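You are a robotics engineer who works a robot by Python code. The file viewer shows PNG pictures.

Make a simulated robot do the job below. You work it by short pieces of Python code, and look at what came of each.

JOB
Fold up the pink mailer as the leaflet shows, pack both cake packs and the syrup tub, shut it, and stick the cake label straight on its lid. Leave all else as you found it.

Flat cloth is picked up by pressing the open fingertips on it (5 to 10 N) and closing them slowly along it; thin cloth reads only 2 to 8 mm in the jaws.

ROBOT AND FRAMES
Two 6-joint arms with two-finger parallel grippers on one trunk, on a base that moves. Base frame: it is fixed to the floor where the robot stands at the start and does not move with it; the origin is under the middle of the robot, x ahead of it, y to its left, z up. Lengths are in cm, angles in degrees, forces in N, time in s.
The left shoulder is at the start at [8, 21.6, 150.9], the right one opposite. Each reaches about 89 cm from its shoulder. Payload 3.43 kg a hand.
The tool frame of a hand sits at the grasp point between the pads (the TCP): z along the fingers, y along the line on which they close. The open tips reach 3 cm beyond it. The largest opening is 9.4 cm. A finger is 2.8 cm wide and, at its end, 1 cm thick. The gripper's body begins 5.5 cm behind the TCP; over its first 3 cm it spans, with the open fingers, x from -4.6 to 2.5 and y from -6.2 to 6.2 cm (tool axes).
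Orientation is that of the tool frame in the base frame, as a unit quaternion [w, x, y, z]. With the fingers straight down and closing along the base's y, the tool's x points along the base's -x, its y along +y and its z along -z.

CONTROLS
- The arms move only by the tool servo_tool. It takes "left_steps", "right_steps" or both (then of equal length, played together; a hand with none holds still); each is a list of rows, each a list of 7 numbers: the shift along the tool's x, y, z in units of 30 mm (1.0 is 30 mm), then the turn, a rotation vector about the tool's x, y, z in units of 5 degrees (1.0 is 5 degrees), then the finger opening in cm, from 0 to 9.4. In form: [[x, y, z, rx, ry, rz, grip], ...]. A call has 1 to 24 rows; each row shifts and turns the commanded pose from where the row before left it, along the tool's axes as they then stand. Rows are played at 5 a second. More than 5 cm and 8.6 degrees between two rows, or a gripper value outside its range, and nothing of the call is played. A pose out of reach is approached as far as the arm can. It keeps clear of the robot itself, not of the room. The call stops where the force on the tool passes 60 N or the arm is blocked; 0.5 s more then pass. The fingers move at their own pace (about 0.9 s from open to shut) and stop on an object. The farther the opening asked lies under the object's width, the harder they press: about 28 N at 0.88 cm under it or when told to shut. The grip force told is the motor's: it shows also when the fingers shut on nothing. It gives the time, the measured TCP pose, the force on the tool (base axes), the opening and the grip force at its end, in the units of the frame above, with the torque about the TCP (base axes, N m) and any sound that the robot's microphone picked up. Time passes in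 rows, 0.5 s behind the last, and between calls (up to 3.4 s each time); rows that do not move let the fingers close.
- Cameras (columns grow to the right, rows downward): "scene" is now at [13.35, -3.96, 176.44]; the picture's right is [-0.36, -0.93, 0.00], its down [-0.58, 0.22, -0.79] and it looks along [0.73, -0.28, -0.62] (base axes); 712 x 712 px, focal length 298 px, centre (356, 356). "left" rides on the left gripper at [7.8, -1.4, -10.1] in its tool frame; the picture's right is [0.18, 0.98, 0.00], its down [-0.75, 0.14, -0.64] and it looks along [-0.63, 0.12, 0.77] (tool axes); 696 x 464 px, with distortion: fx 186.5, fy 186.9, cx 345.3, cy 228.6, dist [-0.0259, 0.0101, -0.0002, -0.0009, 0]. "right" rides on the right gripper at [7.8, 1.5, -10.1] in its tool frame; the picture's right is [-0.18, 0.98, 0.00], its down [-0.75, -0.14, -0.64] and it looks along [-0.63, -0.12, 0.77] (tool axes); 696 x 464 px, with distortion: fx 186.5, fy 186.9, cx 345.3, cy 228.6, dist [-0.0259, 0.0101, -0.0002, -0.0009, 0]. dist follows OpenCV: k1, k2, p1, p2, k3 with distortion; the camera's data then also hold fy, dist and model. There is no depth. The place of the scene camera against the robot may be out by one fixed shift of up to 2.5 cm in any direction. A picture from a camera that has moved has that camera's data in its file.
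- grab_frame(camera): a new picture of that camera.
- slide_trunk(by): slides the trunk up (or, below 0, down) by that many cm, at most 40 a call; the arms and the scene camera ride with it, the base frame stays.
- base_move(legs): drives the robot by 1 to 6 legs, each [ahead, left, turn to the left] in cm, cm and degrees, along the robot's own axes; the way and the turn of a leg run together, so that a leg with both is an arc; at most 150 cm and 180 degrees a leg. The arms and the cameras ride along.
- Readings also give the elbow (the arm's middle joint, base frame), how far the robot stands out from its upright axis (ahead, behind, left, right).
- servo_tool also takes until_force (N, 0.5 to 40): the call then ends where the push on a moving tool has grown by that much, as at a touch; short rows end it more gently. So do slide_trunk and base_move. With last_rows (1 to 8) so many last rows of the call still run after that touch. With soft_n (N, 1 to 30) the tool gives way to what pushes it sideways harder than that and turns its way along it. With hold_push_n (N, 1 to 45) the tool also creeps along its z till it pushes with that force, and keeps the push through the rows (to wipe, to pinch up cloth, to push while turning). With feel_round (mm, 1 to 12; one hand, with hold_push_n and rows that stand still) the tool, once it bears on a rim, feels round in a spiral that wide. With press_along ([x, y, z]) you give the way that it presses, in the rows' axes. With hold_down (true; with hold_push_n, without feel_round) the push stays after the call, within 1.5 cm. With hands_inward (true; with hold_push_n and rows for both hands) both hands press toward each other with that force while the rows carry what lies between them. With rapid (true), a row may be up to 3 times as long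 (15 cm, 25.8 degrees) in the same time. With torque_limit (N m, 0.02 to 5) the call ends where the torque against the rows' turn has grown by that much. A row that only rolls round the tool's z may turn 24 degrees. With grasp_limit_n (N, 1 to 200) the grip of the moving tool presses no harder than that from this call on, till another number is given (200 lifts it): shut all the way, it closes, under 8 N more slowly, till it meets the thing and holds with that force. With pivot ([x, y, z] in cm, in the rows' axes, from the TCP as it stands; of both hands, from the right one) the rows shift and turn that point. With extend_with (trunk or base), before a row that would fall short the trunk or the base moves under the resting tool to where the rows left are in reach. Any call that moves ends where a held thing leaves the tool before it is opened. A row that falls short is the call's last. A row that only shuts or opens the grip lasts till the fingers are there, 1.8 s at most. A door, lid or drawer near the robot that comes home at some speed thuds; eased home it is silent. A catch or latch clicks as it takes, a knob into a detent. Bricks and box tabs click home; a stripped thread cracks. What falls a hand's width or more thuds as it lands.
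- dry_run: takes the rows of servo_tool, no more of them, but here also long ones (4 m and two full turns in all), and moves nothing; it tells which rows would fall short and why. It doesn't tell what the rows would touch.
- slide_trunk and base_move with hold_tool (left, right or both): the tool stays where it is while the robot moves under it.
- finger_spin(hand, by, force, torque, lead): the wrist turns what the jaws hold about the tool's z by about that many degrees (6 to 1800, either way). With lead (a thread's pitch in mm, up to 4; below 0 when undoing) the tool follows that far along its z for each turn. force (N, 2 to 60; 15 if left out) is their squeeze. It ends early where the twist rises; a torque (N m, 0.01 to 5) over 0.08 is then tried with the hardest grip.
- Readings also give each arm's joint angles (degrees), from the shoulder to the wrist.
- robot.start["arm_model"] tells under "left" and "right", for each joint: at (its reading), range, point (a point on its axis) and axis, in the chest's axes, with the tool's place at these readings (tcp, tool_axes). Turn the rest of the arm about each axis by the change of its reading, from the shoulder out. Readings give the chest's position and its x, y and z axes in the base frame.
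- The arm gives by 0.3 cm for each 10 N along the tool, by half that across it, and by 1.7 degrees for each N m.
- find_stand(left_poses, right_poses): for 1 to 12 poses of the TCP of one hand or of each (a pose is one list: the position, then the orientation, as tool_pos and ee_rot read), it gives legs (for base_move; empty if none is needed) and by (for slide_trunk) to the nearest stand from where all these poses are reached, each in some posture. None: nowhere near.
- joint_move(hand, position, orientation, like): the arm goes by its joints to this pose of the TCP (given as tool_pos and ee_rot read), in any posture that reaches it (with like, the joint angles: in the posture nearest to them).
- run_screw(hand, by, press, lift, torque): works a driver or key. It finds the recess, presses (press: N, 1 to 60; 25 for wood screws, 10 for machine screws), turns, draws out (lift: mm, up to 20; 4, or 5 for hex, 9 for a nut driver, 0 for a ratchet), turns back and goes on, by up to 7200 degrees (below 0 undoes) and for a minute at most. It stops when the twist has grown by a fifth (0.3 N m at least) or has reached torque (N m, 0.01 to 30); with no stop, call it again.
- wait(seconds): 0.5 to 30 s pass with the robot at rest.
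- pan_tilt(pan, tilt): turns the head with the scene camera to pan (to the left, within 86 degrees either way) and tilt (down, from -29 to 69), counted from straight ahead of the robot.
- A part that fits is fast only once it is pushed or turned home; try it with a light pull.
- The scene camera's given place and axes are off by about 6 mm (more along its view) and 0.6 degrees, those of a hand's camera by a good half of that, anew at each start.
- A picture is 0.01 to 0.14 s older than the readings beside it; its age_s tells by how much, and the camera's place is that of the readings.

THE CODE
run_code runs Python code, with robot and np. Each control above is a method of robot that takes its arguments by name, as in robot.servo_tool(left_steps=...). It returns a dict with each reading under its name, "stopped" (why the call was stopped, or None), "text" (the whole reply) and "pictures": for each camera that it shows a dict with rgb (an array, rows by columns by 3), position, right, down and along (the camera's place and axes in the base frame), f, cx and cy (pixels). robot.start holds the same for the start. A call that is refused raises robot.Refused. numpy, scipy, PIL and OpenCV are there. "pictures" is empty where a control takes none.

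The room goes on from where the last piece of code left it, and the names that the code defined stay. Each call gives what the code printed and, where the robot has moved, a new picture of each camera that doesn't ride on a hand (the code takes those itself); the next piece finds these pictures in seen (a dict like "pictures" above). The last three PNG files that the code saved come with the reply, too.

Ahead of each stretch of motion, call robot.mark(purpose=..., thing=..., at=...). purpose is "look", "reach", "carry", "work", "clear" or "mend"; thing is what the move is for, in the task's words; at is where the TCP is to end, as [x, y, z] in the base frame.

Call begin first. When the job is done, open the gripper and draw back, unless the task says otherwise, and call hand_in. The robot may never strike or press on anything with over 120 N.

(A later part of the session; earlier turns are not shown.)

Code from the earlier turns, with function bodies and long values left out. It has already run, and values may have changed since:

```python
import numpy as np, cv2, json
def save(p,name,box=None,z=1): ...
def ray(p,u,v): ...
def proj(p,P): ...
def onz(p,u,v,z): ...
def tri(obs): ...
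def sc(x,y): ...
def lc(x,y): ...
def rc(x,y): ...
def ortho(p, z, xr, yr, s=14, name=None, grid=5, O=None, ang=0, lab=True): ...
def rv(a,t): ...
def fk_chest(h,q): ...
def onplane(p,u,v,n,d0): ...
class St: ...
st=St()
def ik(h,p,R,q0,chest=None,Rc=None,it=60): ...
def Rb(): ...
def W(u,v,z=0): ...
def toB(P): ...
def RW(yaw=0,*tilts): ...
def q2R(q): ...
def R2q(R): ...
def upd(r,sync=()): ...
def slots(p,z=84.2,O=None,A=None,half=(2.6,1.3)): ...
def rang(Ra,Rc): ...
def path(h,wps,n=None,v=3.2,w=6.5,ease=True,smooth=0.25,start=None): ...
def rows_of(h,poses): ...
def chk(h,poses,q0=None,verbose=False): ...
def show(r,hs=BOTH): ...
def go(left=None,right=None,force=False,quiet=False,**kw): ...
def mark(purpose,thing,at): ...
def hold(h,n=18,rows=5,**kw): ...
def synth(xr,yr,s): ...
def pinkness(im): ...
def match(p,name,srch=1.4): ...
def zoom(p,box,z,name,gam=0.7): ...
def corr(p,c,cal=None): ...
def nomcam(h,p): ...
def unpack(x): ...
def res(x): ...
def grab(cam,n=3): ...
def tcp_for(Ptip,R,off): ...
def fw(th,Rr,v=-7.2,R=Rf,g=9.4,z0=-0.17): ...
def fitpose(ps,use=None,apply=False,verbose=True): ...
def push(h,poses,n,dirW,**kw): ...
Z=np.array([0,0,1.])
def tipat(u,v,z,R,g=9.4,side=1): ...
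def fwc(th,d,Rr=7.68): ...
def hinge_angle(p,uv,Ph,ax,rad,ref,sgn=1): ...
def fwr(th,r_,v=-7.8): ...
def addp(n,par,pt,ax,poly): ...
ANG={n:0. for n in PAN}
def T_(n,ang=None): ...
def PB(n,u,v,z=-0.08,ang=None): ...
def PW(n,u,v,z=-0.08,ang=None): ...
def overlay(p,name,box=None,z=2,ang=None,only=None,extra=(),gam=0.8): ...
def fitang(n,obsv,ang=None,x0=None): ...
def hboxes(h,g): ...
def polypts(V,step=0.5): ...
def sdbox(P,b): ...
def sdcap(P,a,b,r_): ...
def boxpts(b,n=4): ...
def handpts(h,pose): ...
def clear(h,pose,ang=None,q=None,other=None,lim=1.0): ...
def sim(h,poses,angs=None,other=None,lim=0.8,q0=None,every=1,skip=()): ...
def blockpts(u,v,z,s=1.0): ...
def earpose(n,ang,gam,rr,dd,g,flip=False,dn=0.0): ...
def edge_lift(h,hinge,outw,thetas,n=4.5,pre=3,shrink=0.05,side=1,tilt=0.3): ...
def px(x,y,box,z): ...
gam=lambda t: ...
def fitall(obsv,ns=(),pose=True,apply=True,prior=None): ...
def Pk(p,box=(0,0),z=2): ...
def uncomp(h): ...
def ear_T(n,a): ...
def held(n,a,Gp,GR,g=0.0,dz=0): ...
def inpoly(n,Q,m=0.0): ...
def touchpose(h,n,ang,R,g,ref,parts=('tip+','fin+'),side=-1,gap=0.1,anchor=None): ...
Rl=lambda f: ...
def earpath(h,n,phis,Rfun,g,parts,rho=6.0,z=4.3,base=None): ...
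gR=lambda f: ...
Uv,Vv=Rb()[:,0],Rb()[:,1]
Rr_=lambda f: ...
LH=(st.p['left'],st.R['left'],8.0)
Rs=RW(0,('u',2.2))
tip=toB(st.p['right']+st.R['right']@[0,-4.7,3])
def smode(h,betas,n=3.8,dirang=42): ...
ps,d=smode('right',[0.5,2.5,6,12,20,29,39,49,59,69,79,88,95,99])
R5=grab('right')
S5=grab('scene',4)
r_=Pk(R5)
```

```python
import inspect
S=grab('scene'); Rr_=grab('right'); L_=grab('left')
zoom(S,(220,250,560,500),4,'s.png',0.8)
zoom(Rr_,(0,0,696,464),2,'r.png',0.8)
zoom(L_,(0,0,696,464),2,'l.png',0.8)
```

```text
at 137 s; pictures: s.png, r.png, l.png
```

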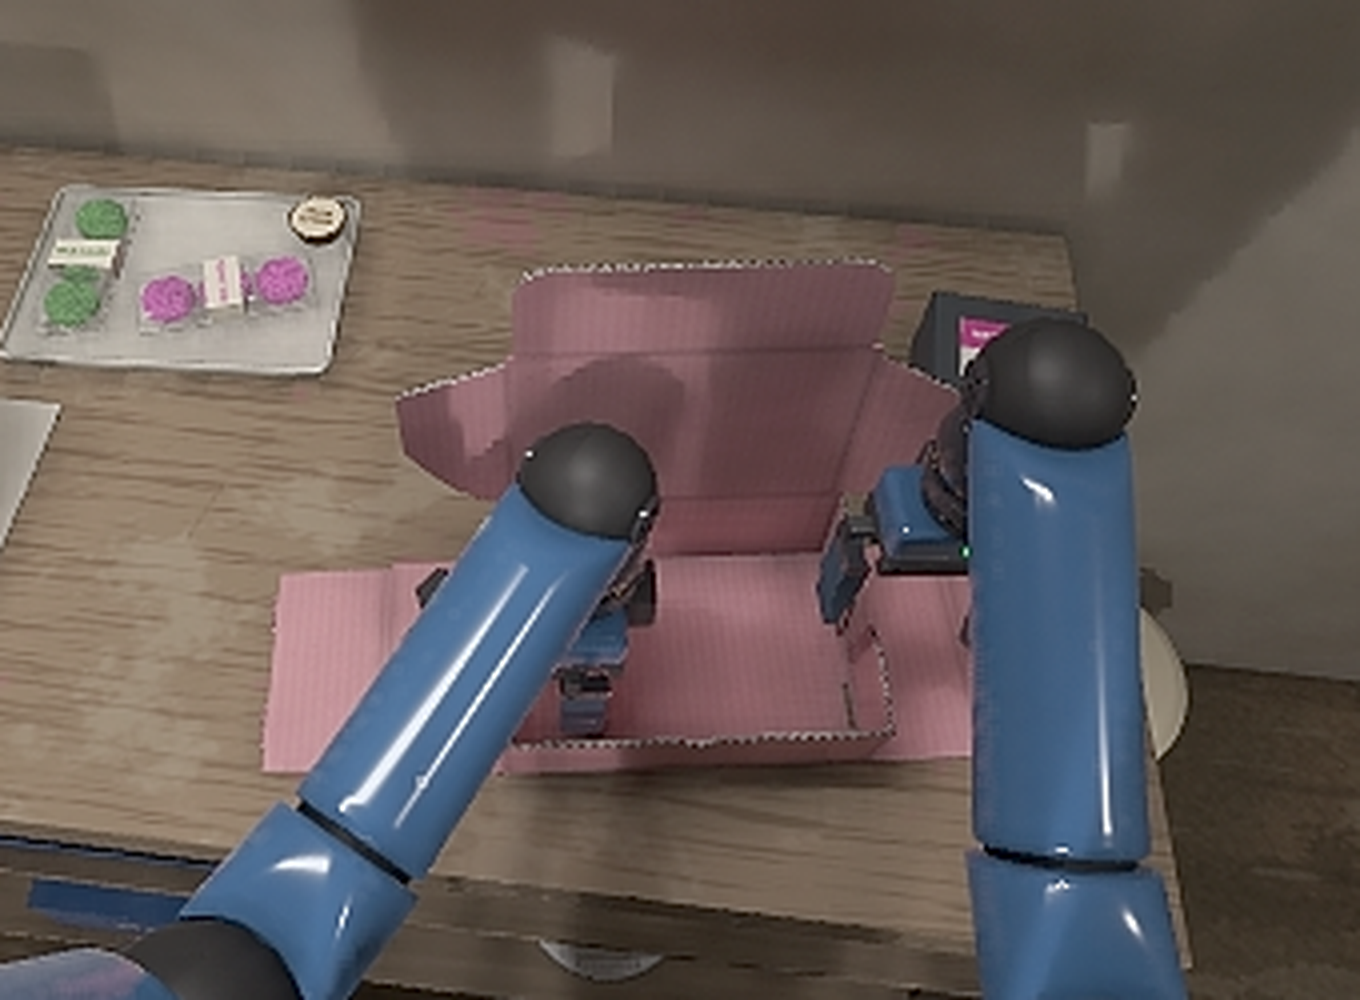

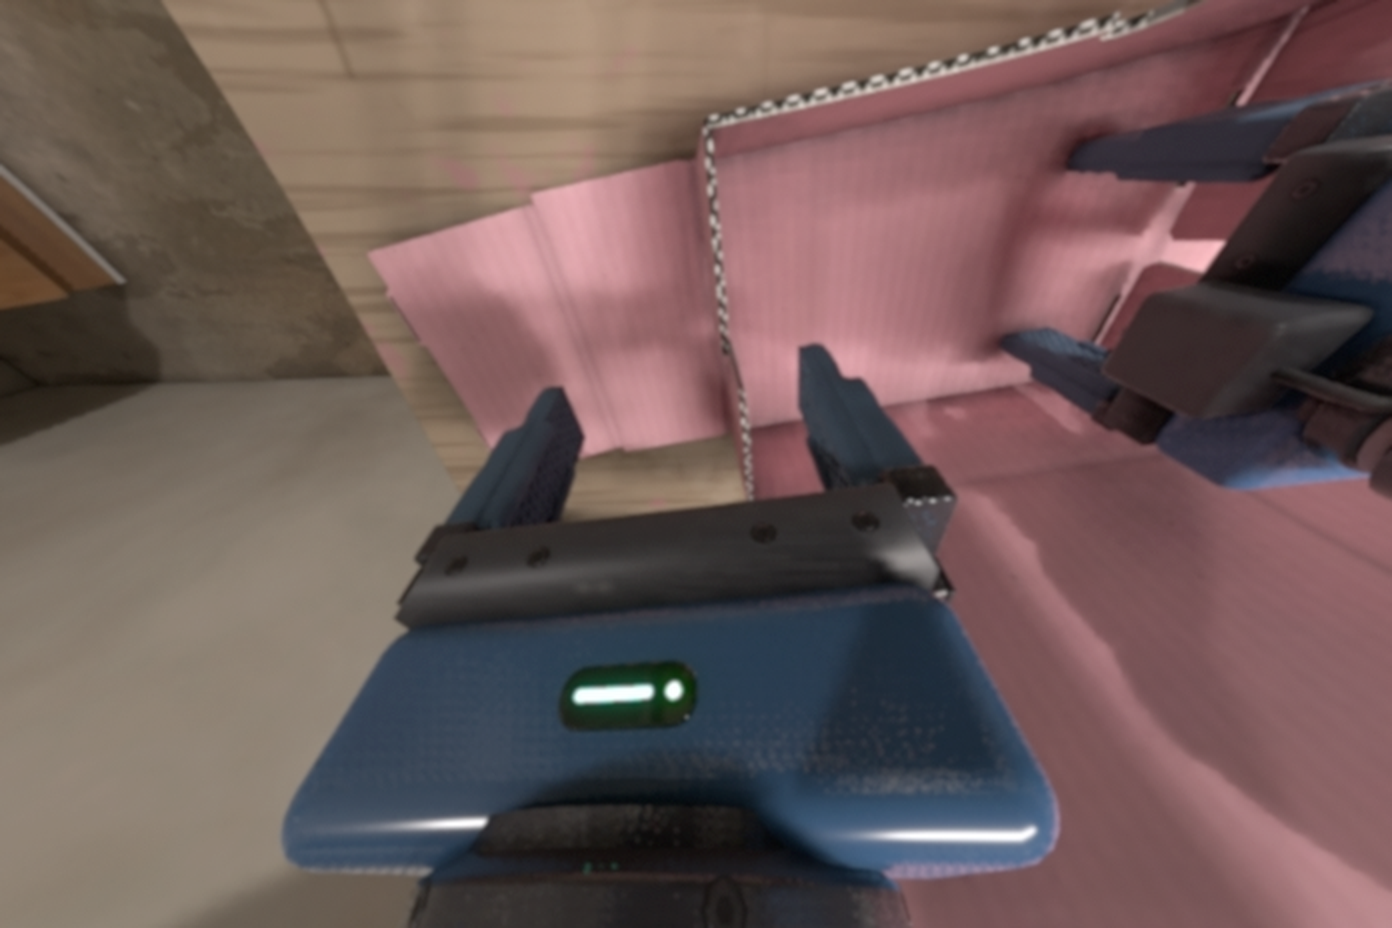

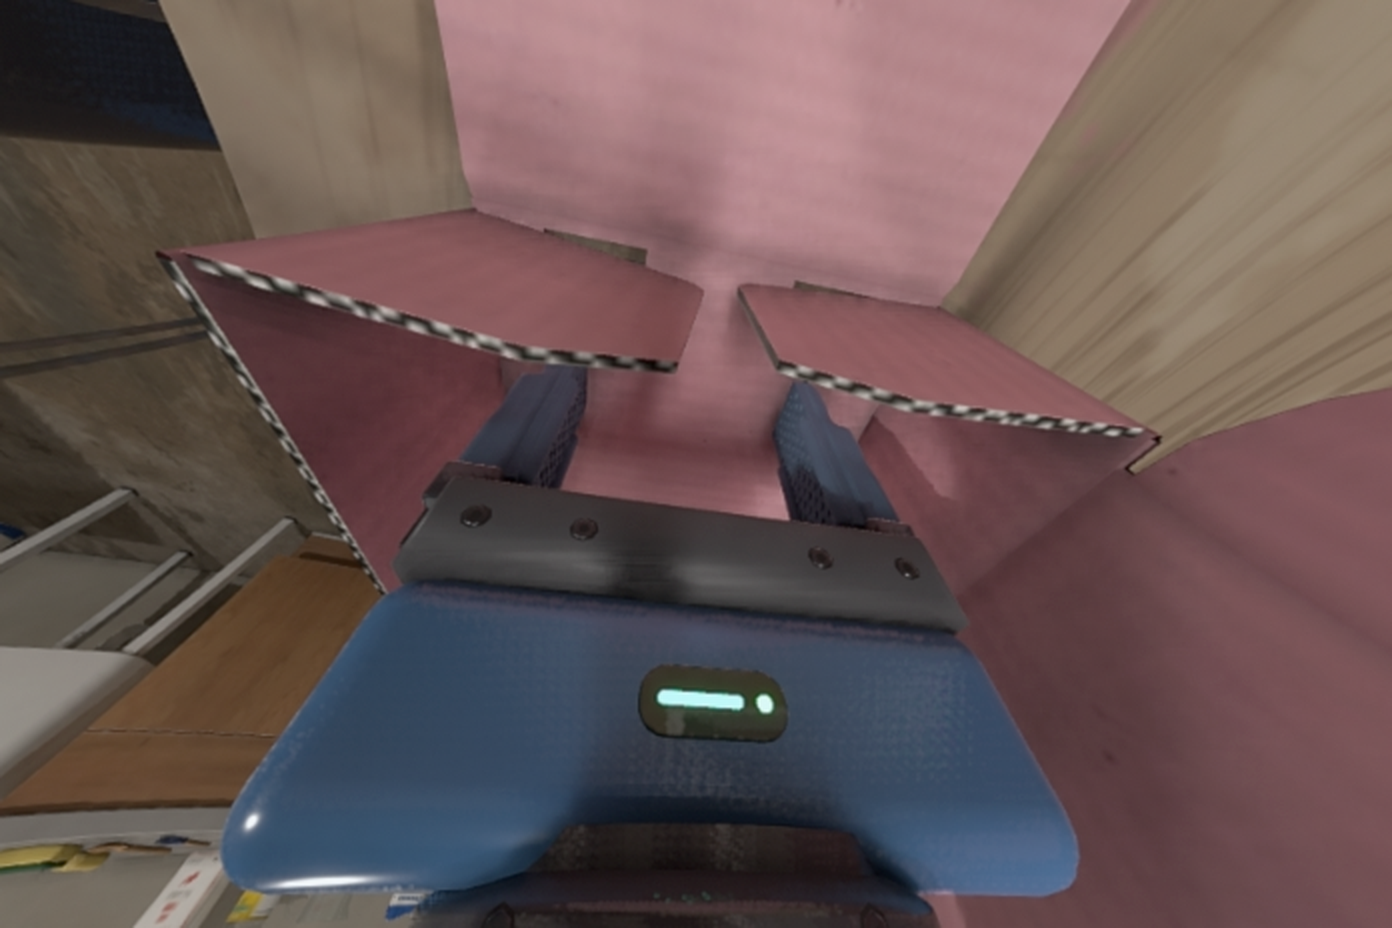

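```python
def chain(O,b,r,off=0.14,fs=0.52):
    O,S,I=np.radians([O,b*fs,b*(1-fs)]); ph=O+S+I
    e=lambda a:np.array([np.cos(a),np.sin(a)])
    return np.array([12.25,-0.08])+7.8*e(O)+0.65*e(O+S)+r*e(ph)+off*np.array([np.sin(ph),-np.cos(ph)]),np.degrees(ph)
TB=1.15; TP=0.2   # tip part: back / pad offsets from g/2
def sidepose(h,O,b,tau,g,r=None,s=None,u=-0.7,dx=0,dz=0):
    sv=1 if h=='left' else -1; R=RW(0,('u',-sv*(90-tau))); fy=-sv
    if s is not None:
        c,ph=chain(O,b,7.86); loc=np.array([0,fy*(g/2+TB),3-s])
    else:
        c,ph=chain(O,b,r); k=np.clip((ph-tau-80)/20,0,1); loc=np.array([0,fy*(g/2+TB*(1-k)+TP*k),3.])
    return (W(u,sv*(c[0]+dx),c[1]+dz)-R@loc,R,g)
def sang(h,O,b):
    c='L' if h=='left' else 'R'; return {'O'+c:O,'S'+c:b*.52,'I'+c:b*.48}
KA=[(1,8.4,65,0.5),(1,16,60,0.5),(2,24,54,0.6),(4,31,48,0.9),(8,36,44,1.4)]
KB=[(15,41,42,0,6.3),(30,48,42,0.5,6.1),(50,55,42,4,6),(70,58,44,8,6),(90,60,48,9.4,6),(91,90,58,9.0,6),(91,120,73,7.0,6),(90,150,86,4.1,6),(90,170,90,2.0,6)]
ps=[sidepose('right',O,b,t,0,s=s_) for O,b,t,s_ in KA]+[sidepose('right',O,b,t,g,r=r) for O,b,t,g,r in KB]
an=[sang('right',k[0],k[1]) for k in KA+KB]
LH=(st.p['left'],st.R['left'],8.0)
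sim('right',ps,an,other=LH)
for p_ in ps:
    lo=toB(p_[0]+p_[1]@[0,-(p_[2]/2+TP),3]); lo2=toB(p_[0]+p_[1]@[0,-(p_[2]/2+TB),3]); print(lo.round(2),lo2.round(2))
```

```text
0 [ -0.7 -30.6   3. ] q [  27   22   68   21 -104  -32] dq35  {'tip+/IR': 0.33, 'tip+/table': 0.52, 'tip-/table': 0.12}
1 [ -0.7 -30.5   3.9] q [  28   23   66   25 -106  -33] dq3  {'tip+/IR': 0.33}
2 [ -0.7 -30.1   4.9] q [  30   25   63   30 -109  -33] dq4  {'tip+/IR': 0.32}
3 [ -0.7 -29.4   5.9] q [  31   26   60   34 -111  -33] dq4  {'tip+/IR': 0.29}
4 [ -0.7 -28.3   6.9] q [  31   26   60   38 -114  -31] dq3  {'tip+/IR': 0.26}
5 [ -0.7 -26.9   8.6] q [  30   25   65   41 -115  -28] dq4 !!UNREACH 0.4 1.2 {'tip+/IR': 0.26}
6 [ -0.7 -23.9  11.3] q [  27   21   75   45 -115  -20] dq10 !!UNREACH 1.5 4.2 {'tip+/IR': 0.35}
7 [ -0.7 -20.3  12. ] q [  23   18   81   47 -115  -15] dq6 !!UNREACH 1.3 3.7 {'tip+/IR': 0.23}
8 [ -0.7 -16.8  11.2] q [  19   15   85   46 -115  -12] dq4 !!UNREACH 0.3 0.7 {'tip+/IR': 0.1}
9 [ -0.7 -12.4  10.3] q [  12   11   90   43 -112   -7] dq6  {'tip+/IR': 0.12}
10 [ -0.7 -11.2   8.2] q [   7    9   93   33 -108   -6] dq10  {'tip+/IR': 0.13}
11 [ -0.7 -10.7   6.8] q [   0    8   96   18 -106   -3] dq15  {'tip+/IR': 0.09}
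12 [ -0.7 -10.9   5.6] q [  -7    7   96    4 -104    0] dq13  {'tip-/eFR': 0.57, 'fin-/eFR': 0.77, 'tip-/OR': 0.48, 'fin-/OR': 0.67, 'tip+/IR': 0.02}
13 [ -0.7 -11.6   4.9] q [  -8    7   95    0 -102    0] dq4  {'tip-/eFR': 0.41, 'fin-/eFR': 0.41, 'tip-/eBR': 0.67, 'fin-/eBR': 0.67, 'tip-/OR': 0.29, 'fin-/OR': 0.29, 'fin-/SR': 0.29, 'tip+/IR': -0.07, 'fin+/IR': 0.38}
[ -0.7  -29.49   0.24] [ -0.7  -30.35  -0.16]
[ -0.7  -29.17   1.22] [ -0.7  -29.99   0.74]
[ -0.7  -28.54   2.4 ] [ -0.7  -29.31   1.84]
[ -0.7  -27.56   3.51] [ -0.7  -28.27   2.87]
[ -0.7  -26.24   4.71] [ -0.7  -26.9    4.03]
[ -0.7  -24.85   6.47] [ -0.7  -25.49   5.76]
[ -0.7  -22.02   8.91] [ -0.7  -22.66   8.21]
[ -0.7  -19.55   8.39] [ -0.7  -20.19   7.68]
[ -0.7  -17.58   6.11] [ -0.7  -18.24   5.43]
[ -0.7  -14.07   4.84] [ -0.7  -14.78   4.2 ]
[ -0.7  -13.6    3.21] [ -0.7  -14.41   2.71]
[ -0.7  -13.39   2.88] [ -0.7 -14.3   2.6]
[ -0.7  -12.98   2.42] [ -0.7  -13.93   2.35]
[ -0.7  -12.82   1.85] [ -0.7  -13.77   1.85]
at 137 s; pictures: none, as the robot has not moved
```

```python
TB=0.95; TP=0.0
KA=[(1,8.4,65,0.5),(1,16,61,0.5),(2,24,56,0.6),(4,31,51,0.9),(8,36,47,1.4)]
KB=[(15,41,48,0.2,6.3),(30,48,52,0.6,6.1),(50,55,53,4,6),(70,58,52,8,6),(90,60,52,9.4,6),(91,90,59,9.0,6),(91,120,73,7.0,6),(90,150,86,4.3,6),(90,170,90,2.2,6)]
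ps=[sidepose('right',O,b,t,0.2,s=s_) for O,b,t,s_ in KA]+[sidepose('right',O,b,t,g,r=r) for O,b,t,g,r in KB]
an=[sang('right',k[0],k[1]) for k in KA+KB]
sim('right',ps,an,other=LH)
Rs=RW(0,('u',25)); 
def lowtip(h,x,z,R,g=0.2,u=-0.7):
    sv=1 if h=='left' else -1
    return (W(u,sv*x,z)-R@np.array([0,sv*(g/2+TB),3]),R,g)
pA=lowtip('right',31.3,0.02,Rs)
ap=path('right',[(W(-0.6,-19.5,12.0),RW(0,('u',8)),6.5),(W(-0.7,-29.5,8.0),RW(0,('u',21)),1.0),pA])
print(len(ap)); sim('right',ap,other=LH)
print(toB(pA[0]+Rs@[0,1.05,3]), toB(ps[0][0]+Rs@[0,1.05,3]), toB(ps[0][0]+Rs@[0,-1.05,3]))
```

```text
0 [ -0.7 -30.5   3.1] q [  27   21   69   21 -104  -32] dq34  {'tip+/IR': 0.13, 'tip+/table': 0.61, 'tip-/table': 0.12}
1 [ -0.7 -30.4   4. ] q [  28   23   67   24 -106  -32] dq3  {'tip+/IR': 0.13}
2 [ -0.7 -30.    5.1] q [  29   24   65   28 -109  -32] dq4  {'tip+/IR': 0.12}
3 [ -0.7 -29.3   6.1] q [  30   25   64   32 -111  -32] dq4  {'tip+/IR': 0.1}
4 [ -0.7 -28.2   7.1] q [  30   25   64   36 -114  -30] dq3  {'tip+/IR': 0.07}
5 [ -0.7 -26.7   9. ] q [  28   22   72   37 -115  -26] dq7 !!UNREACH 0.4 1.1 {'tip+/IR': 0.06}
6 [ -0.7 -23.6  11.9] q [  24   19   84   37 -115  -18] dq12 !!UNREACH 1.5 4.2 {'tip+/IR': 0.13}
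7 [ -0.7 -20.1  13. ] q [  20   16   91   38 -115  -12] dq6 !!UNREACH 1.6 4.4 {'tip+/IR': 0.24}
8 [ -0.7 -17.   12. ] q [  17   14   92   39 -115  -10] dq3 !!UNREACH 0.6 1.6 {'tip+/IR': 0.15}
9 [ -0.7 -12.4  10.8] q [  11   11   93   39 -113   -6] dq5  {'tip+/IR': 0.1}
10 [ -0.7 -11.    8.4] q [   6    9   94   32 -108   -5] dq7  {'tip+/IR': 0.2}
11 [ -0.7 -10.5   6.9] q [  -1    8   96   18 -106   -2] dq14  {'tip-/OR': 0.75, 'tip+/IR': 0.24}
12 [ -0.7 -10.8   5.6] q [  -7    7   96    4 -104    0] dq13  {'tip-/eFR': 0.57, 'fin-/eFR': 0.77, 'tip-/OR': 0.48, 'fin-/OR': 0.67, 'tip+/IR': 0.22}
13 [ -0.7 -11.5   4.9] q [  -8    7   95    0 -102    0] dq4  {'tip-/eFR': 0.41, 'fin-/eFR': 0.41, 'tip-/eBR': 0.67, 'fin-/eBR': 0.67, 'tip-/OR': 0.29, 'fin-/OR': 0.29, 'fin-/SR': 0.29, 'tip+/IR': 0.13, 'fin+/IR': 0.55}
9
0 [ -0.5 -15.3  11.4] q [  -1   10  104    3 -114   -6] dq1  {}
1 [ -0.6 -17.5  11.7] q [   4   10  103    6 -115   -9] dq4  {}
2 [ -0.6 -20.4  11.5] q [   9   12  101   10 -115  -13] dq5  {}
3 [ -0.6 -23.2  10.5] q [  14   13   96   13 -114  -17] dq5  {}
4 [ -0.7 -26.    9.4] q [  19   15   91   16 -113  -21] dq5  {}
5 [ -0.7 -28.6   8.1] q [  23   18   84   18 -112  -26] dq6  {}
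6 [ -0.7 -30.4   5.9] q [  26   20   76   20 -108  -29] dq7  {}
7 [ -0.7 -31.3   3.9] q [  28   22   69   20 -105  -32] dq6  {'tip+/IR': 0.72}
8 [ -0.7 -31.6   3.2] q [  28   23   67   21 -104  -33] dq2  {'tip+/table': 0.71, 'tip-/table': 0.22}
[ -0.7  -29.4    0.91] [ -0.7  -28.26   0.81] [ -0.7  -30.17  -0.08]
at 137 s; pictures: none, as the robot has not moved
```

```python
def sidepose(h,O,b,tau,g,r=None,s=None,u=-0.7,dx=0,dz=0,pit=0):
    sv=1 if h=='left' else -1; R=RW(0,('u',-sv*(90-tau)))@rv([0,1,0],-pit); fy=-sv
    if s is not None:
        c,ph=chain(O,b,7.86); loc=np.array([0,fy*(g/2+TB),3-s])
    else:
        c,ph=chain(O,b,r); k=np.clip((ph-tau-80)/20,0,1); loc=np.array([0,fy*(g/2+TB*(1-k)+TP*k),3.])
    return (W(u,sv*(c[0]+dx),c[1]+dz)-R@loc,R,g)
KA=[(1,8.4,65,0.5,0),(1,16,61,0.5,0),(2,24,56,0.6,0),(4,31,51,0.9,0),(8,36,47,1.4,2)]
KB=[(15,41,47,0.2,6.3,5),(30,48,49,0.6,6.1,8),(50,55,50,4,6,8),(70,58,50,8,6,6),(90,60,51,9.4,6,3),(91,90,59,9.0,6,0),(91,120,73,7.0,6,0),(90,150,86,4.3,6,0),(90,170,90,2.2,6,0)]
ps=[sidepose('right',O,b,t,0.2,s=s_,pit=pt_) for O,b,t,s_,pt_ in KA]+[sidepose('right',O,b,t,g,r=r,pit=pt_) for O,b,t,g,r,pt_ in KB]
print(chk('right',ps))
mark('reach','right side wall of the mailer',ps[0][0])
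r=go(right=ap)
print(st.w)
```

```text
([], array([  -7.8 ,    6.94,    0.  ,   95.32,    0.04, -102.38,    0.15]), np.float64(34.999499490368706))
t 139.3 stopped: None
  left B [-0.09  6.77  3.09] err [ 0.02 -0.02 -0.01] dR 0.0 F [-2.16  3.61 20.4 ] M [ 0.03  0.17 -0.03] w 8.05 gf 0.1 q [-28.  11.   0.  87.  -0. -98. -55.]
  right B [ -0.57 -31.65   3.3 ] err [ 0.13 -0.04  0.12] dR 0.5 F [-0.81  0.16  0.8 ] M [0.03 0.   0.01] w 0.28 gf 0.1 q [  28.   23.    0.   66.   21. -104.  -33.]
  > right joints allow a turn about the tool's z of: [200.0, -130.0]
  > stops so far: 1, the hardest at 110 N
{'left': 8.05, 'right': 0.28}
at 139 s; pictures: scene
```

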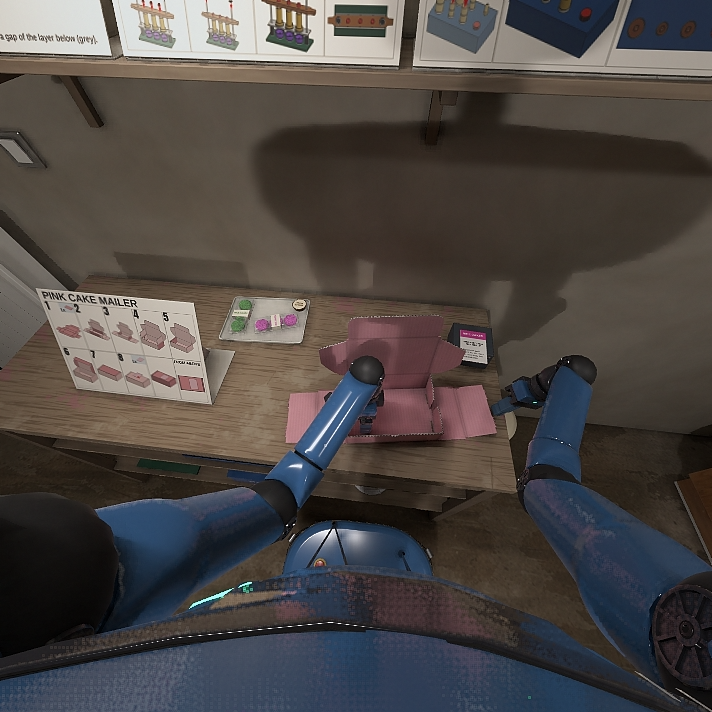

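```python
Rr_=grab('right'); S=grab('scene')
overlay(Rr_,'r.png',(200,60,500,300),4,only=['OR','SR','IR'])
zoom(S,(420,360,560,460),8,'s.png',0.8)
zoom(Rr_,(200,60,500,300),4,'r2.png',0.8)
```

```text
at 139 s; pictures: r.png, s.png, r2.png
```

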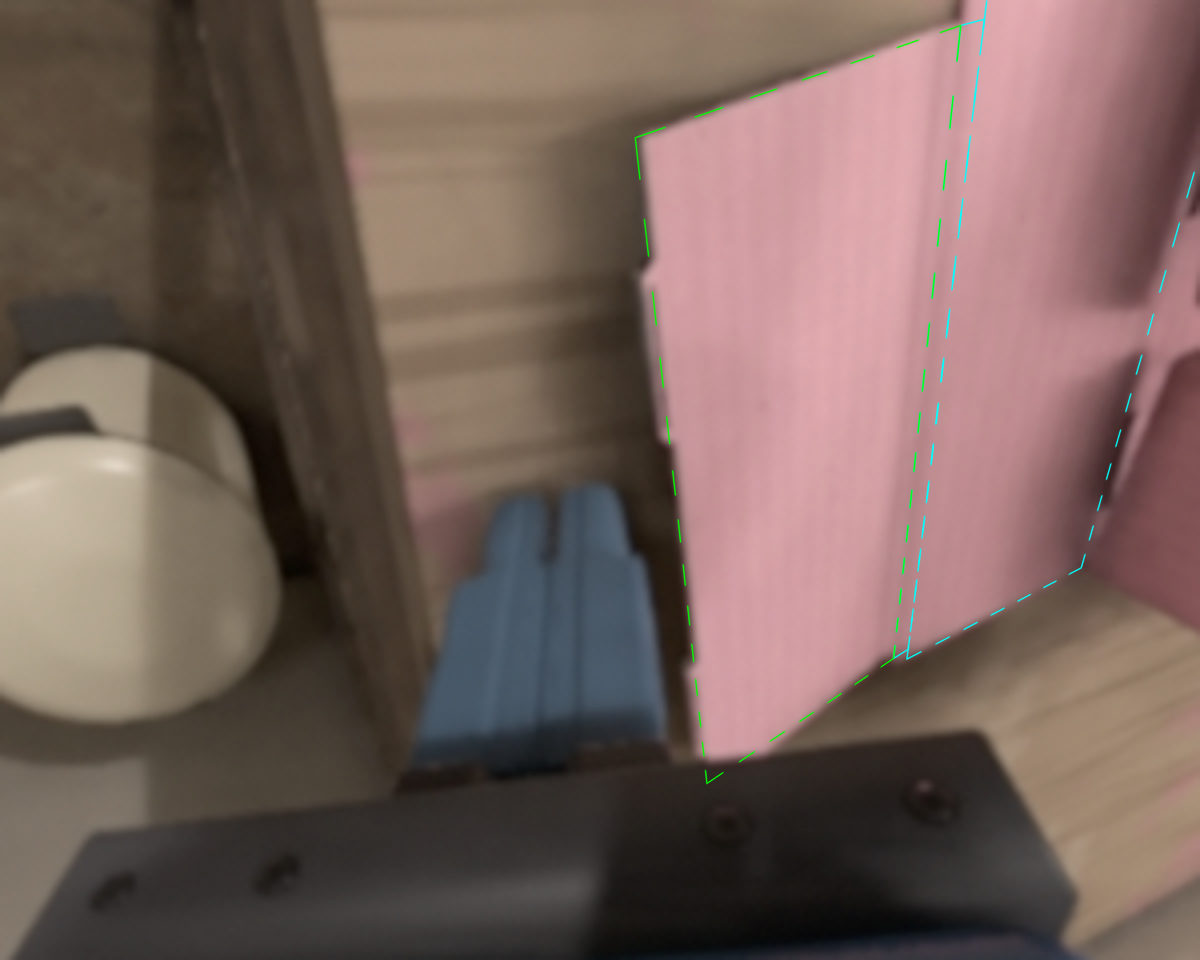

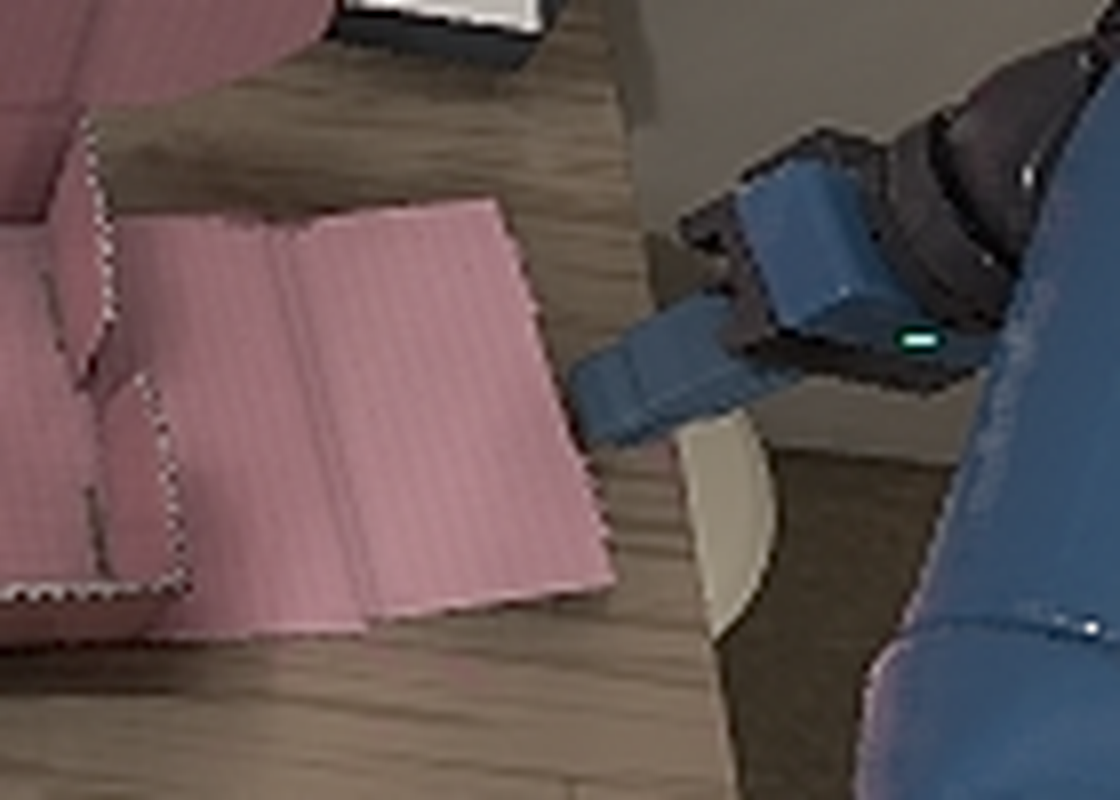

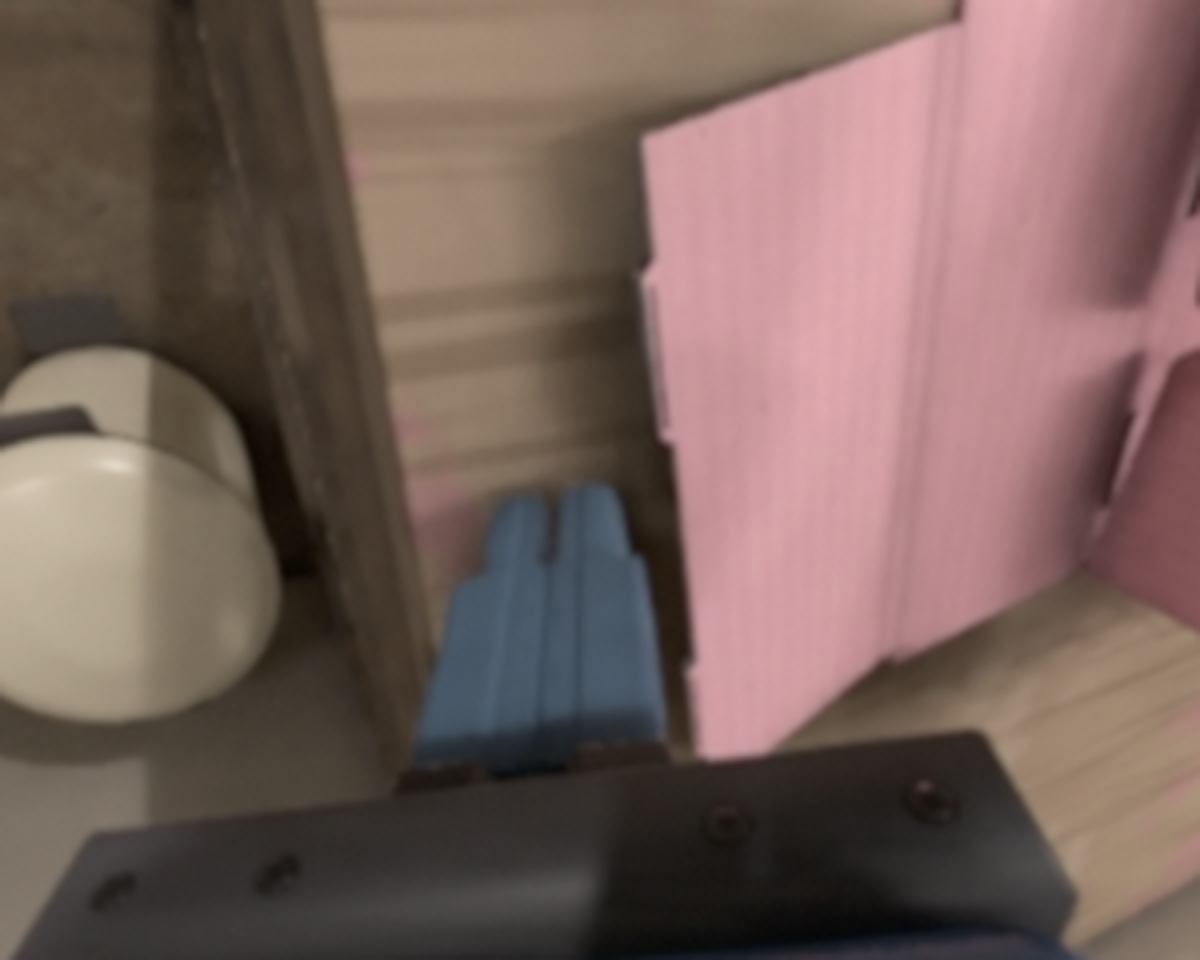

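```python
mark('work','right side wall of the mailer',ps[0][0])
p0=st.cp['right']
rows=[(p0+Vv*d-Z*0.15,Rs,0.2) for d in (0.35,0.65,0.85,1.0,1.12,1.24,1.36,1.48,1.6,1.72)]
print(Vv,Uv)
r=go(right=rows,until_force=1.8)
print(toB(st.p['right']+st.R['right']@[0,1.09,3]))
```

```text
[0.04 1.   0.  ] [ 1.   -0.04  0.  ]
t 141.9 stopped: stopped in row 10 (right hand): the force on the tool changed by as much as was asked; the commanded pose now lies on the row's line, as far along as the tool got
  left B [-0.09  6.77  3.09] err [ 0.02 -0.02 -0.01] dR 0.1 F [-2.14  3.11 20.5 ] M [0.05 0.2  0.01] w 8.05 gf 0.0 q [-28.  11.   0.  87.  -0. -98. -55.]
  right B [ -0.53 -30.2    3.21] err [0. 0. 0.] dR 0.0 F [ 0.07 -1.6   0.1 ] M [-0.03  0.04  0.  ] w 0.21 gf 0.0 q [  27.   21.    0.   68.   22. -104.  -32.]
  > right joints allow a turn about the tool's z of: [200.0, -140.0]
  > stops so far: 1, the hardest at 110 N
  > stopped in row 10 (right hand): the force on the tool changed by as much as was asked; the commanded pose now lies on the row's line, as far along as the tool got
[ -0.51 -27.93   0.96]
at 142 s; pictures: scene
```

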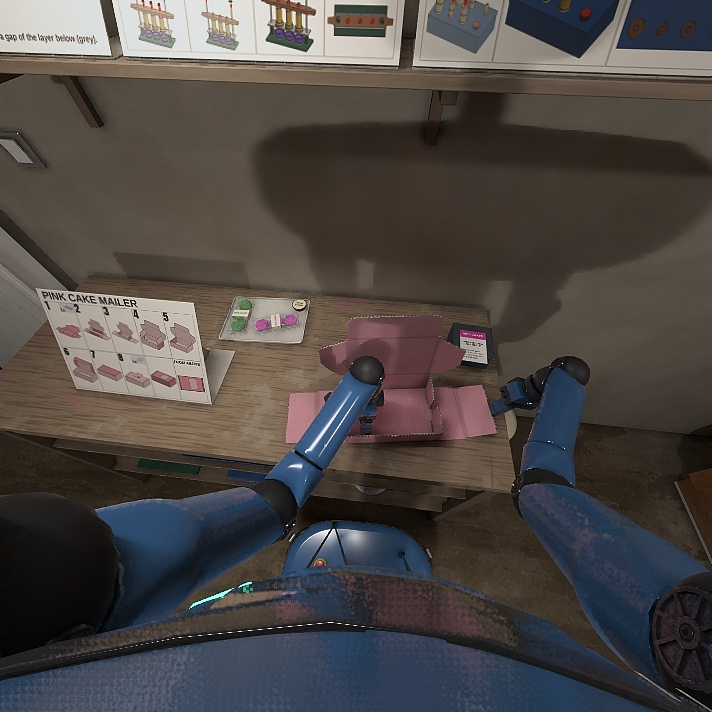

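```python
Rr_=grab('right'); S=grab('scene')
overlay(Rr_,'r.png',(200,60,500,300),4,only=['OR','SR','IR'])
zoom(S,(420,360,560,460),8,'s.png',0.8)
```

```text
at 142 s; pictures: r.png, s.png
```

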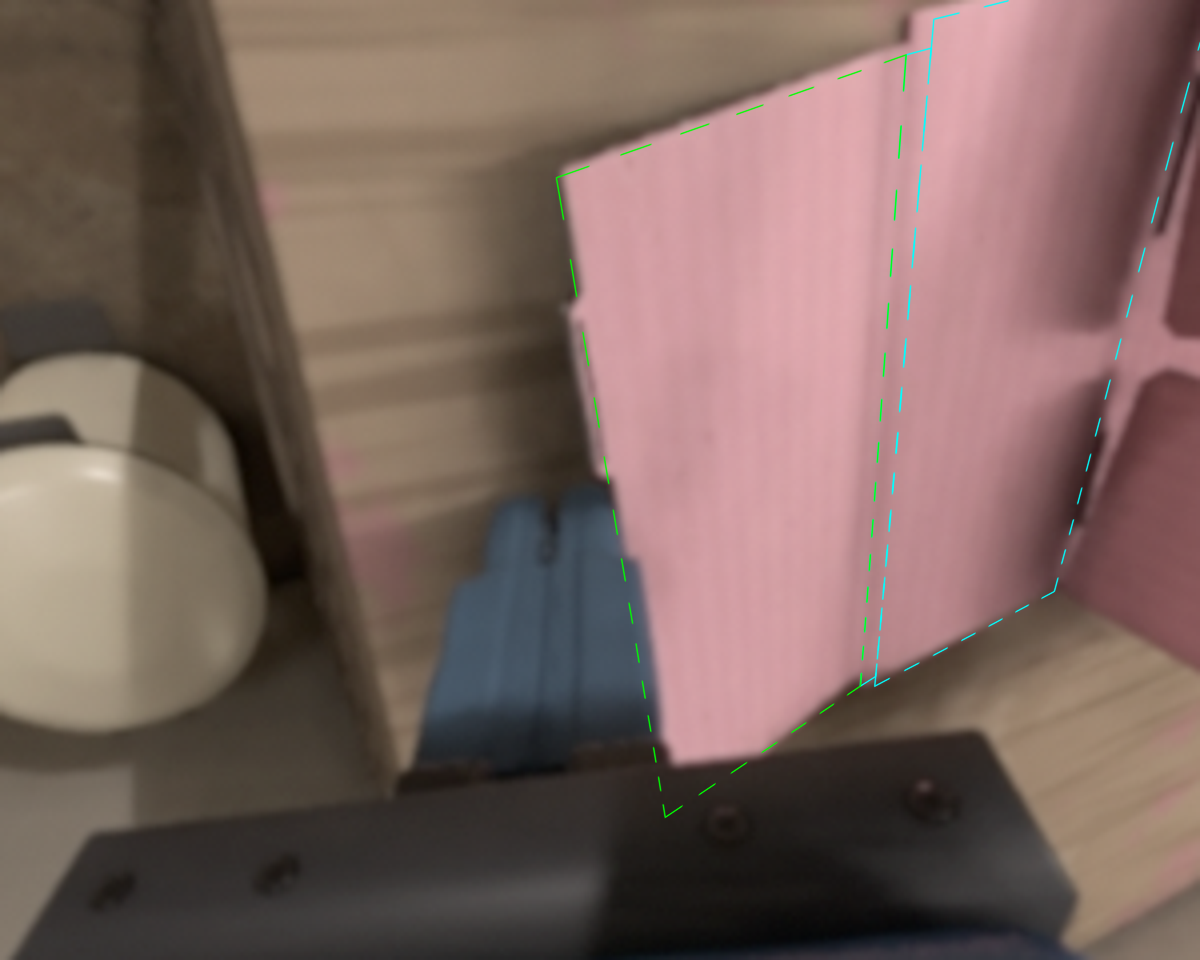

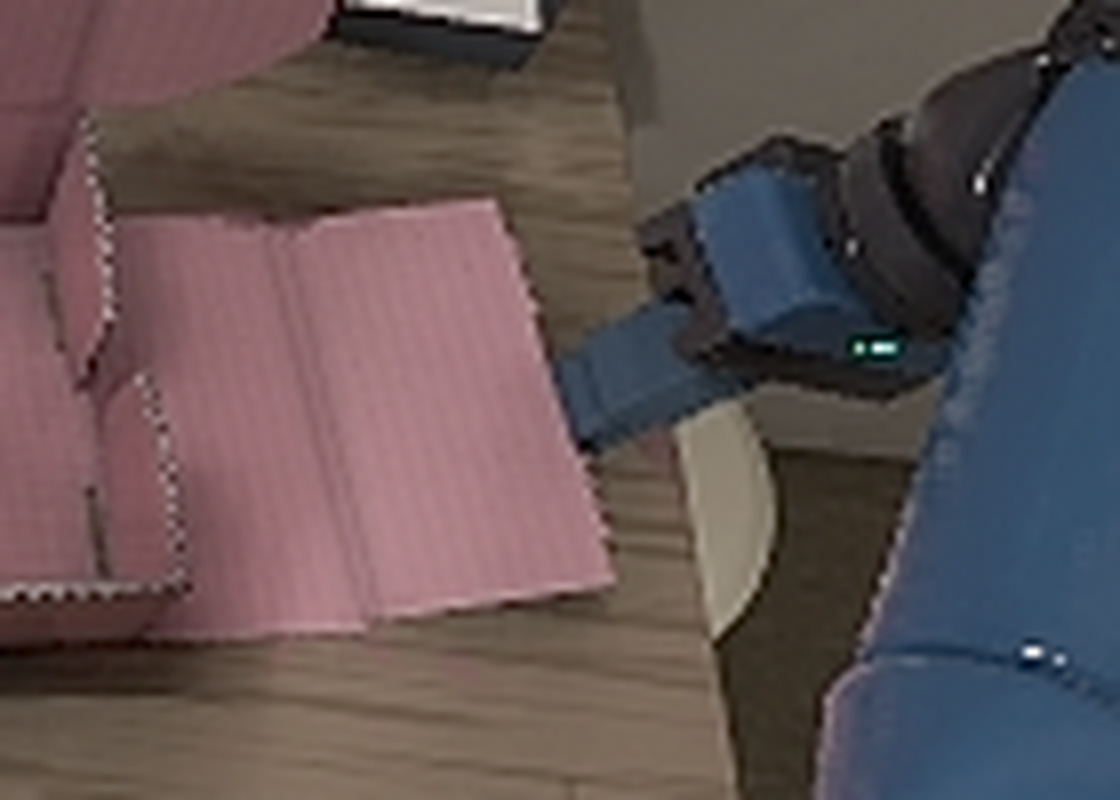

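```python
def sideA(h,dx,dz):
    return [sidepose(h,O,b,t,0.2,s=s_,pit=pt_,dx=dx,dz=dz,u=-0.6) for O,b,t,s_,pt_ in KA[1:]]
def sideB(h,K): return [sidepose(h,O,b,t,g,r=r,pit=pt_,u=-0.6) for O,b,t,g,r,pt_ in K]
wA=sideA('right',-0.28,0.1)+sideB('right',KB[:1])
pp=path('right',wA,v=0.8,w=3.0,ease=False,smooth=0.1)
print(len(pp),chk('right',pp))
for p_ in pp: print(toB(p_[0]+p_[1]@[0,1.05,3]).round(2),end=' ')
r=go(right=pp,until_force=8)
Rr_=grab('right'); S=grab('scene')
overlay(Rr_,'r.png',(150,0,550,320),3,ang=sang('right',15,41),only=['OR','SR','IR'])
overlay(S,'s.png',(380,330,560,460),7,ang=sang('right',15,41),only=['OR','SR','IR'])
```

```text
10 ([], array([  29.8 ,   19.87,    0.  ,   74.86,   40.31, -113.85,  -24.93]), np.float64(2.8961176566870535))
[ -0.58 -27.79   1.71] [ -0.6  -27.53   2.44] [ -0.6  -27.24   3.14] [ -0.6  -26.8    3.81] [ -0.6  -26.31   4.47] [ -0.58 -25.74   5.06] [ -0.56 -25.16   5.65] [ -0.57 -24.74   6.25] [ -0.58 -24.34   6.86] [ -0.6  -23.95   7.47] t 145.0 stopped: None
  left B [-0.09  6.76  3.09] err [ 0.02 -0.03 -0.01] dR 0.0 F [-2.66  3.59 20.7 ] M [ 0.06  0.14 -0.01] w 8.05 gf 0.0 q [-28.  11.   0.  87.  -0. -98. -55.]
  right B [ -1.1  -26.86   8.8 ] err [-0.24 -0.11 -0.14] dR 0.6 F [ 0.12 -0.5   0.3 ] M [-0.05 -0.01 -0.02] w 0.26 gf 0.0 q [  30.   20.    0.   75.   40. -114.  -25.]
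  > right joints allow a turn about the tool's z of: [190.0, -140.0]
  > stops so far: 1, the hardest at 110 N
at 145 s; pictures: scene, r.png, s.png
```

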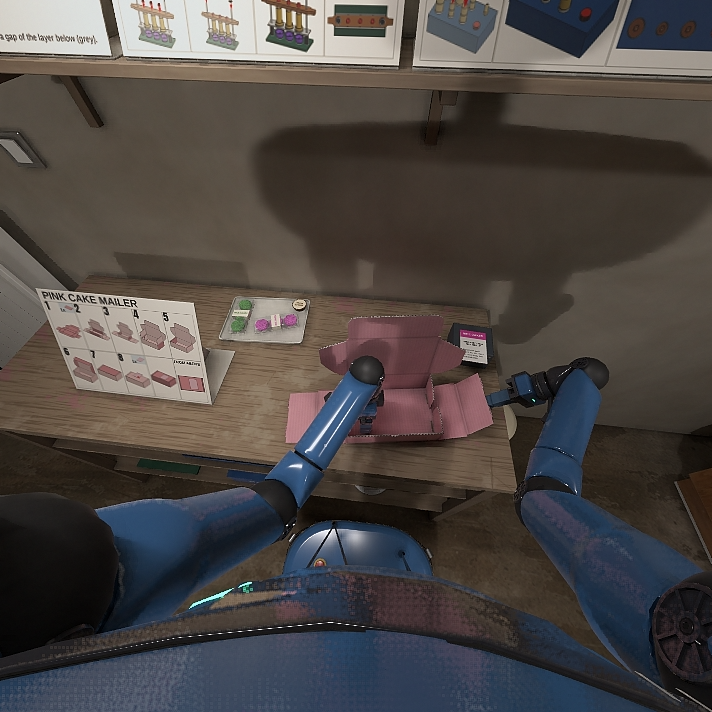

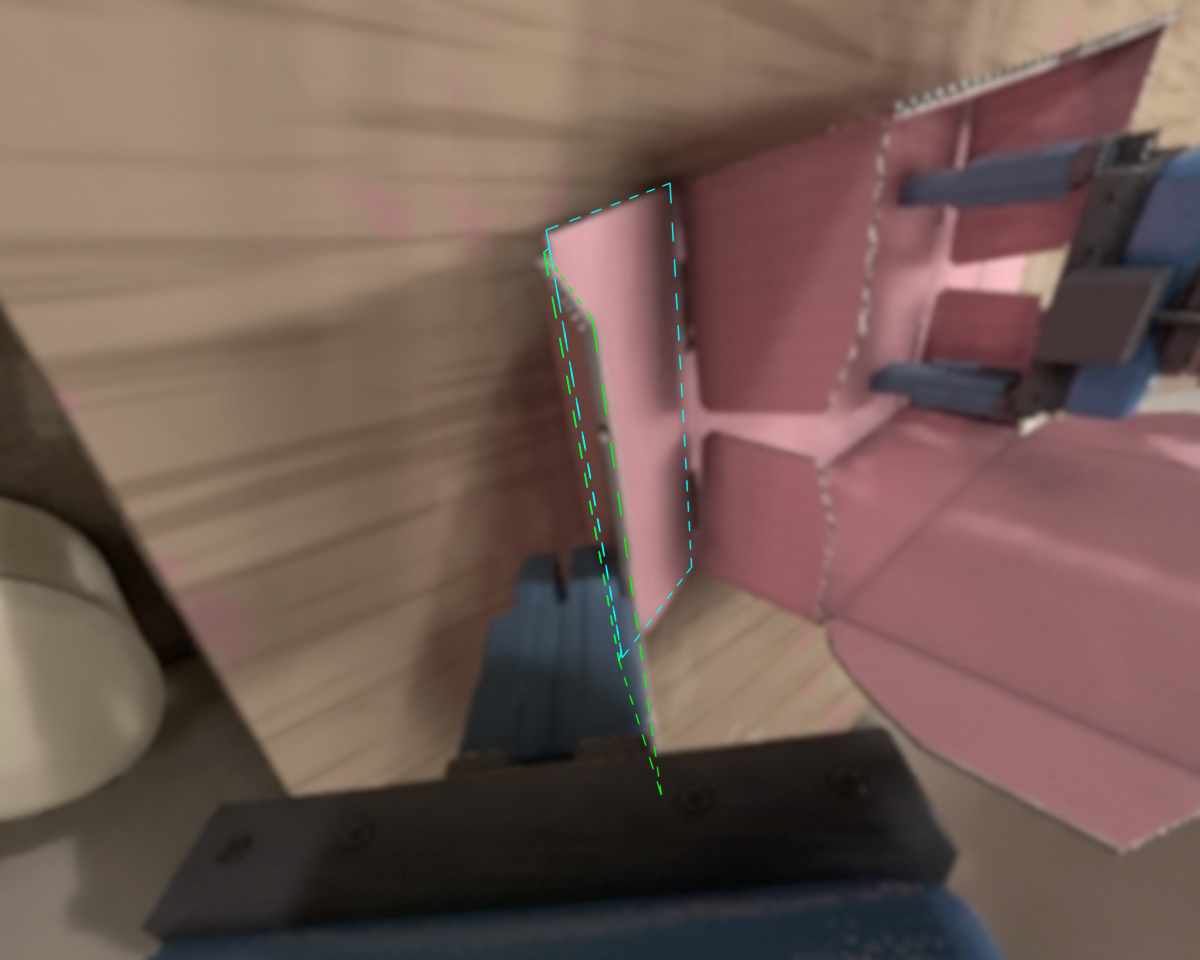

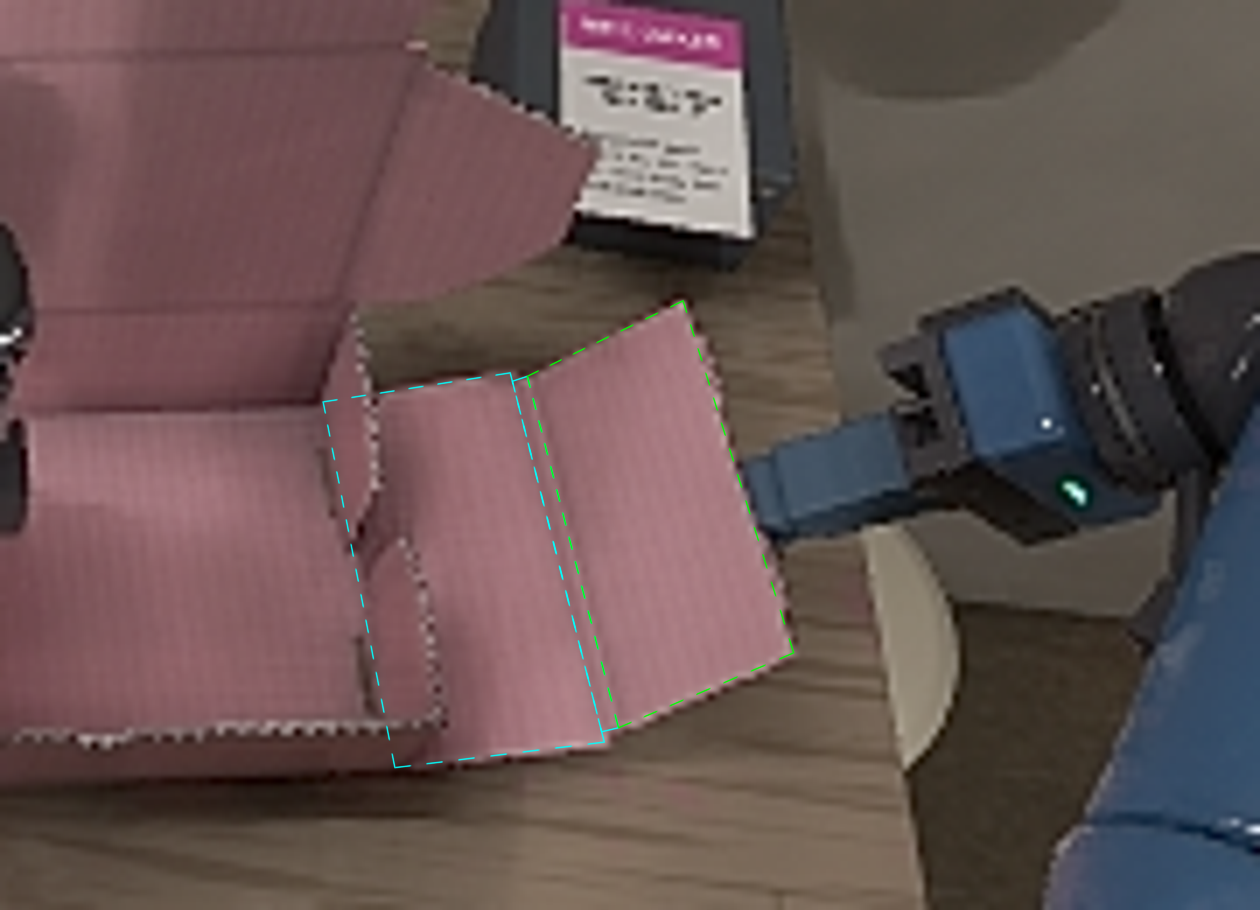

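```python
wB=sideB('right',KB[1:5])
mark('work','right side wall of the mailer',wB[-1][0])
pp=path('right',wB,v=1.2,w=3.5,ease=False,smooth=0.2)
print(len(pp),chk('right',pp))
r=go(right=pp,until_force=8)
Rr_=grab('right'); S=grab('scene')
overlay(Rr_,'r.png',(150,0,550,320),3,ang=sang('right',90,60),only=['OR','SR','IR'])
overlay(S,'s.png',(360,330,540,460),7,ang=sang('right',90,60),only=['OR','SR','IR'])
```

```text
14 ([], array([  11.71,    9.05,    0.  ,   94.96,   40.52, -110.1 ,   -5.88]), np.float64(3.669762862966209))
t 151.7 stopped: None
  left B [-0.08  6.76  3.09] err [ 0.03 -0.03 -0.01] dR 0.0 F [-1.36  3.54 21.  ] M [ 0.02  0.18 -0.02] w 8.05 gf 0.1 q [-28.  11.   0.  87.  -0. -98. -55.]
  right B [ -0.83 -12.38  10.65] err [-0.07 -0.02 -0.09] dR 0.2 F [ 0.48 -1.78  0.8 ] M [ 0.07 -0.01  0.04] w 9.32 gf 0.1 q [  12.    9.    0.   95.   40. -110.   -6.]
  > right joints allow a turn about the tool's z of: [170.0, -160.0]
  > stops so far: 1, the hardest at 110 N
at 152 s; pictures: scene, r.png, s.png
```

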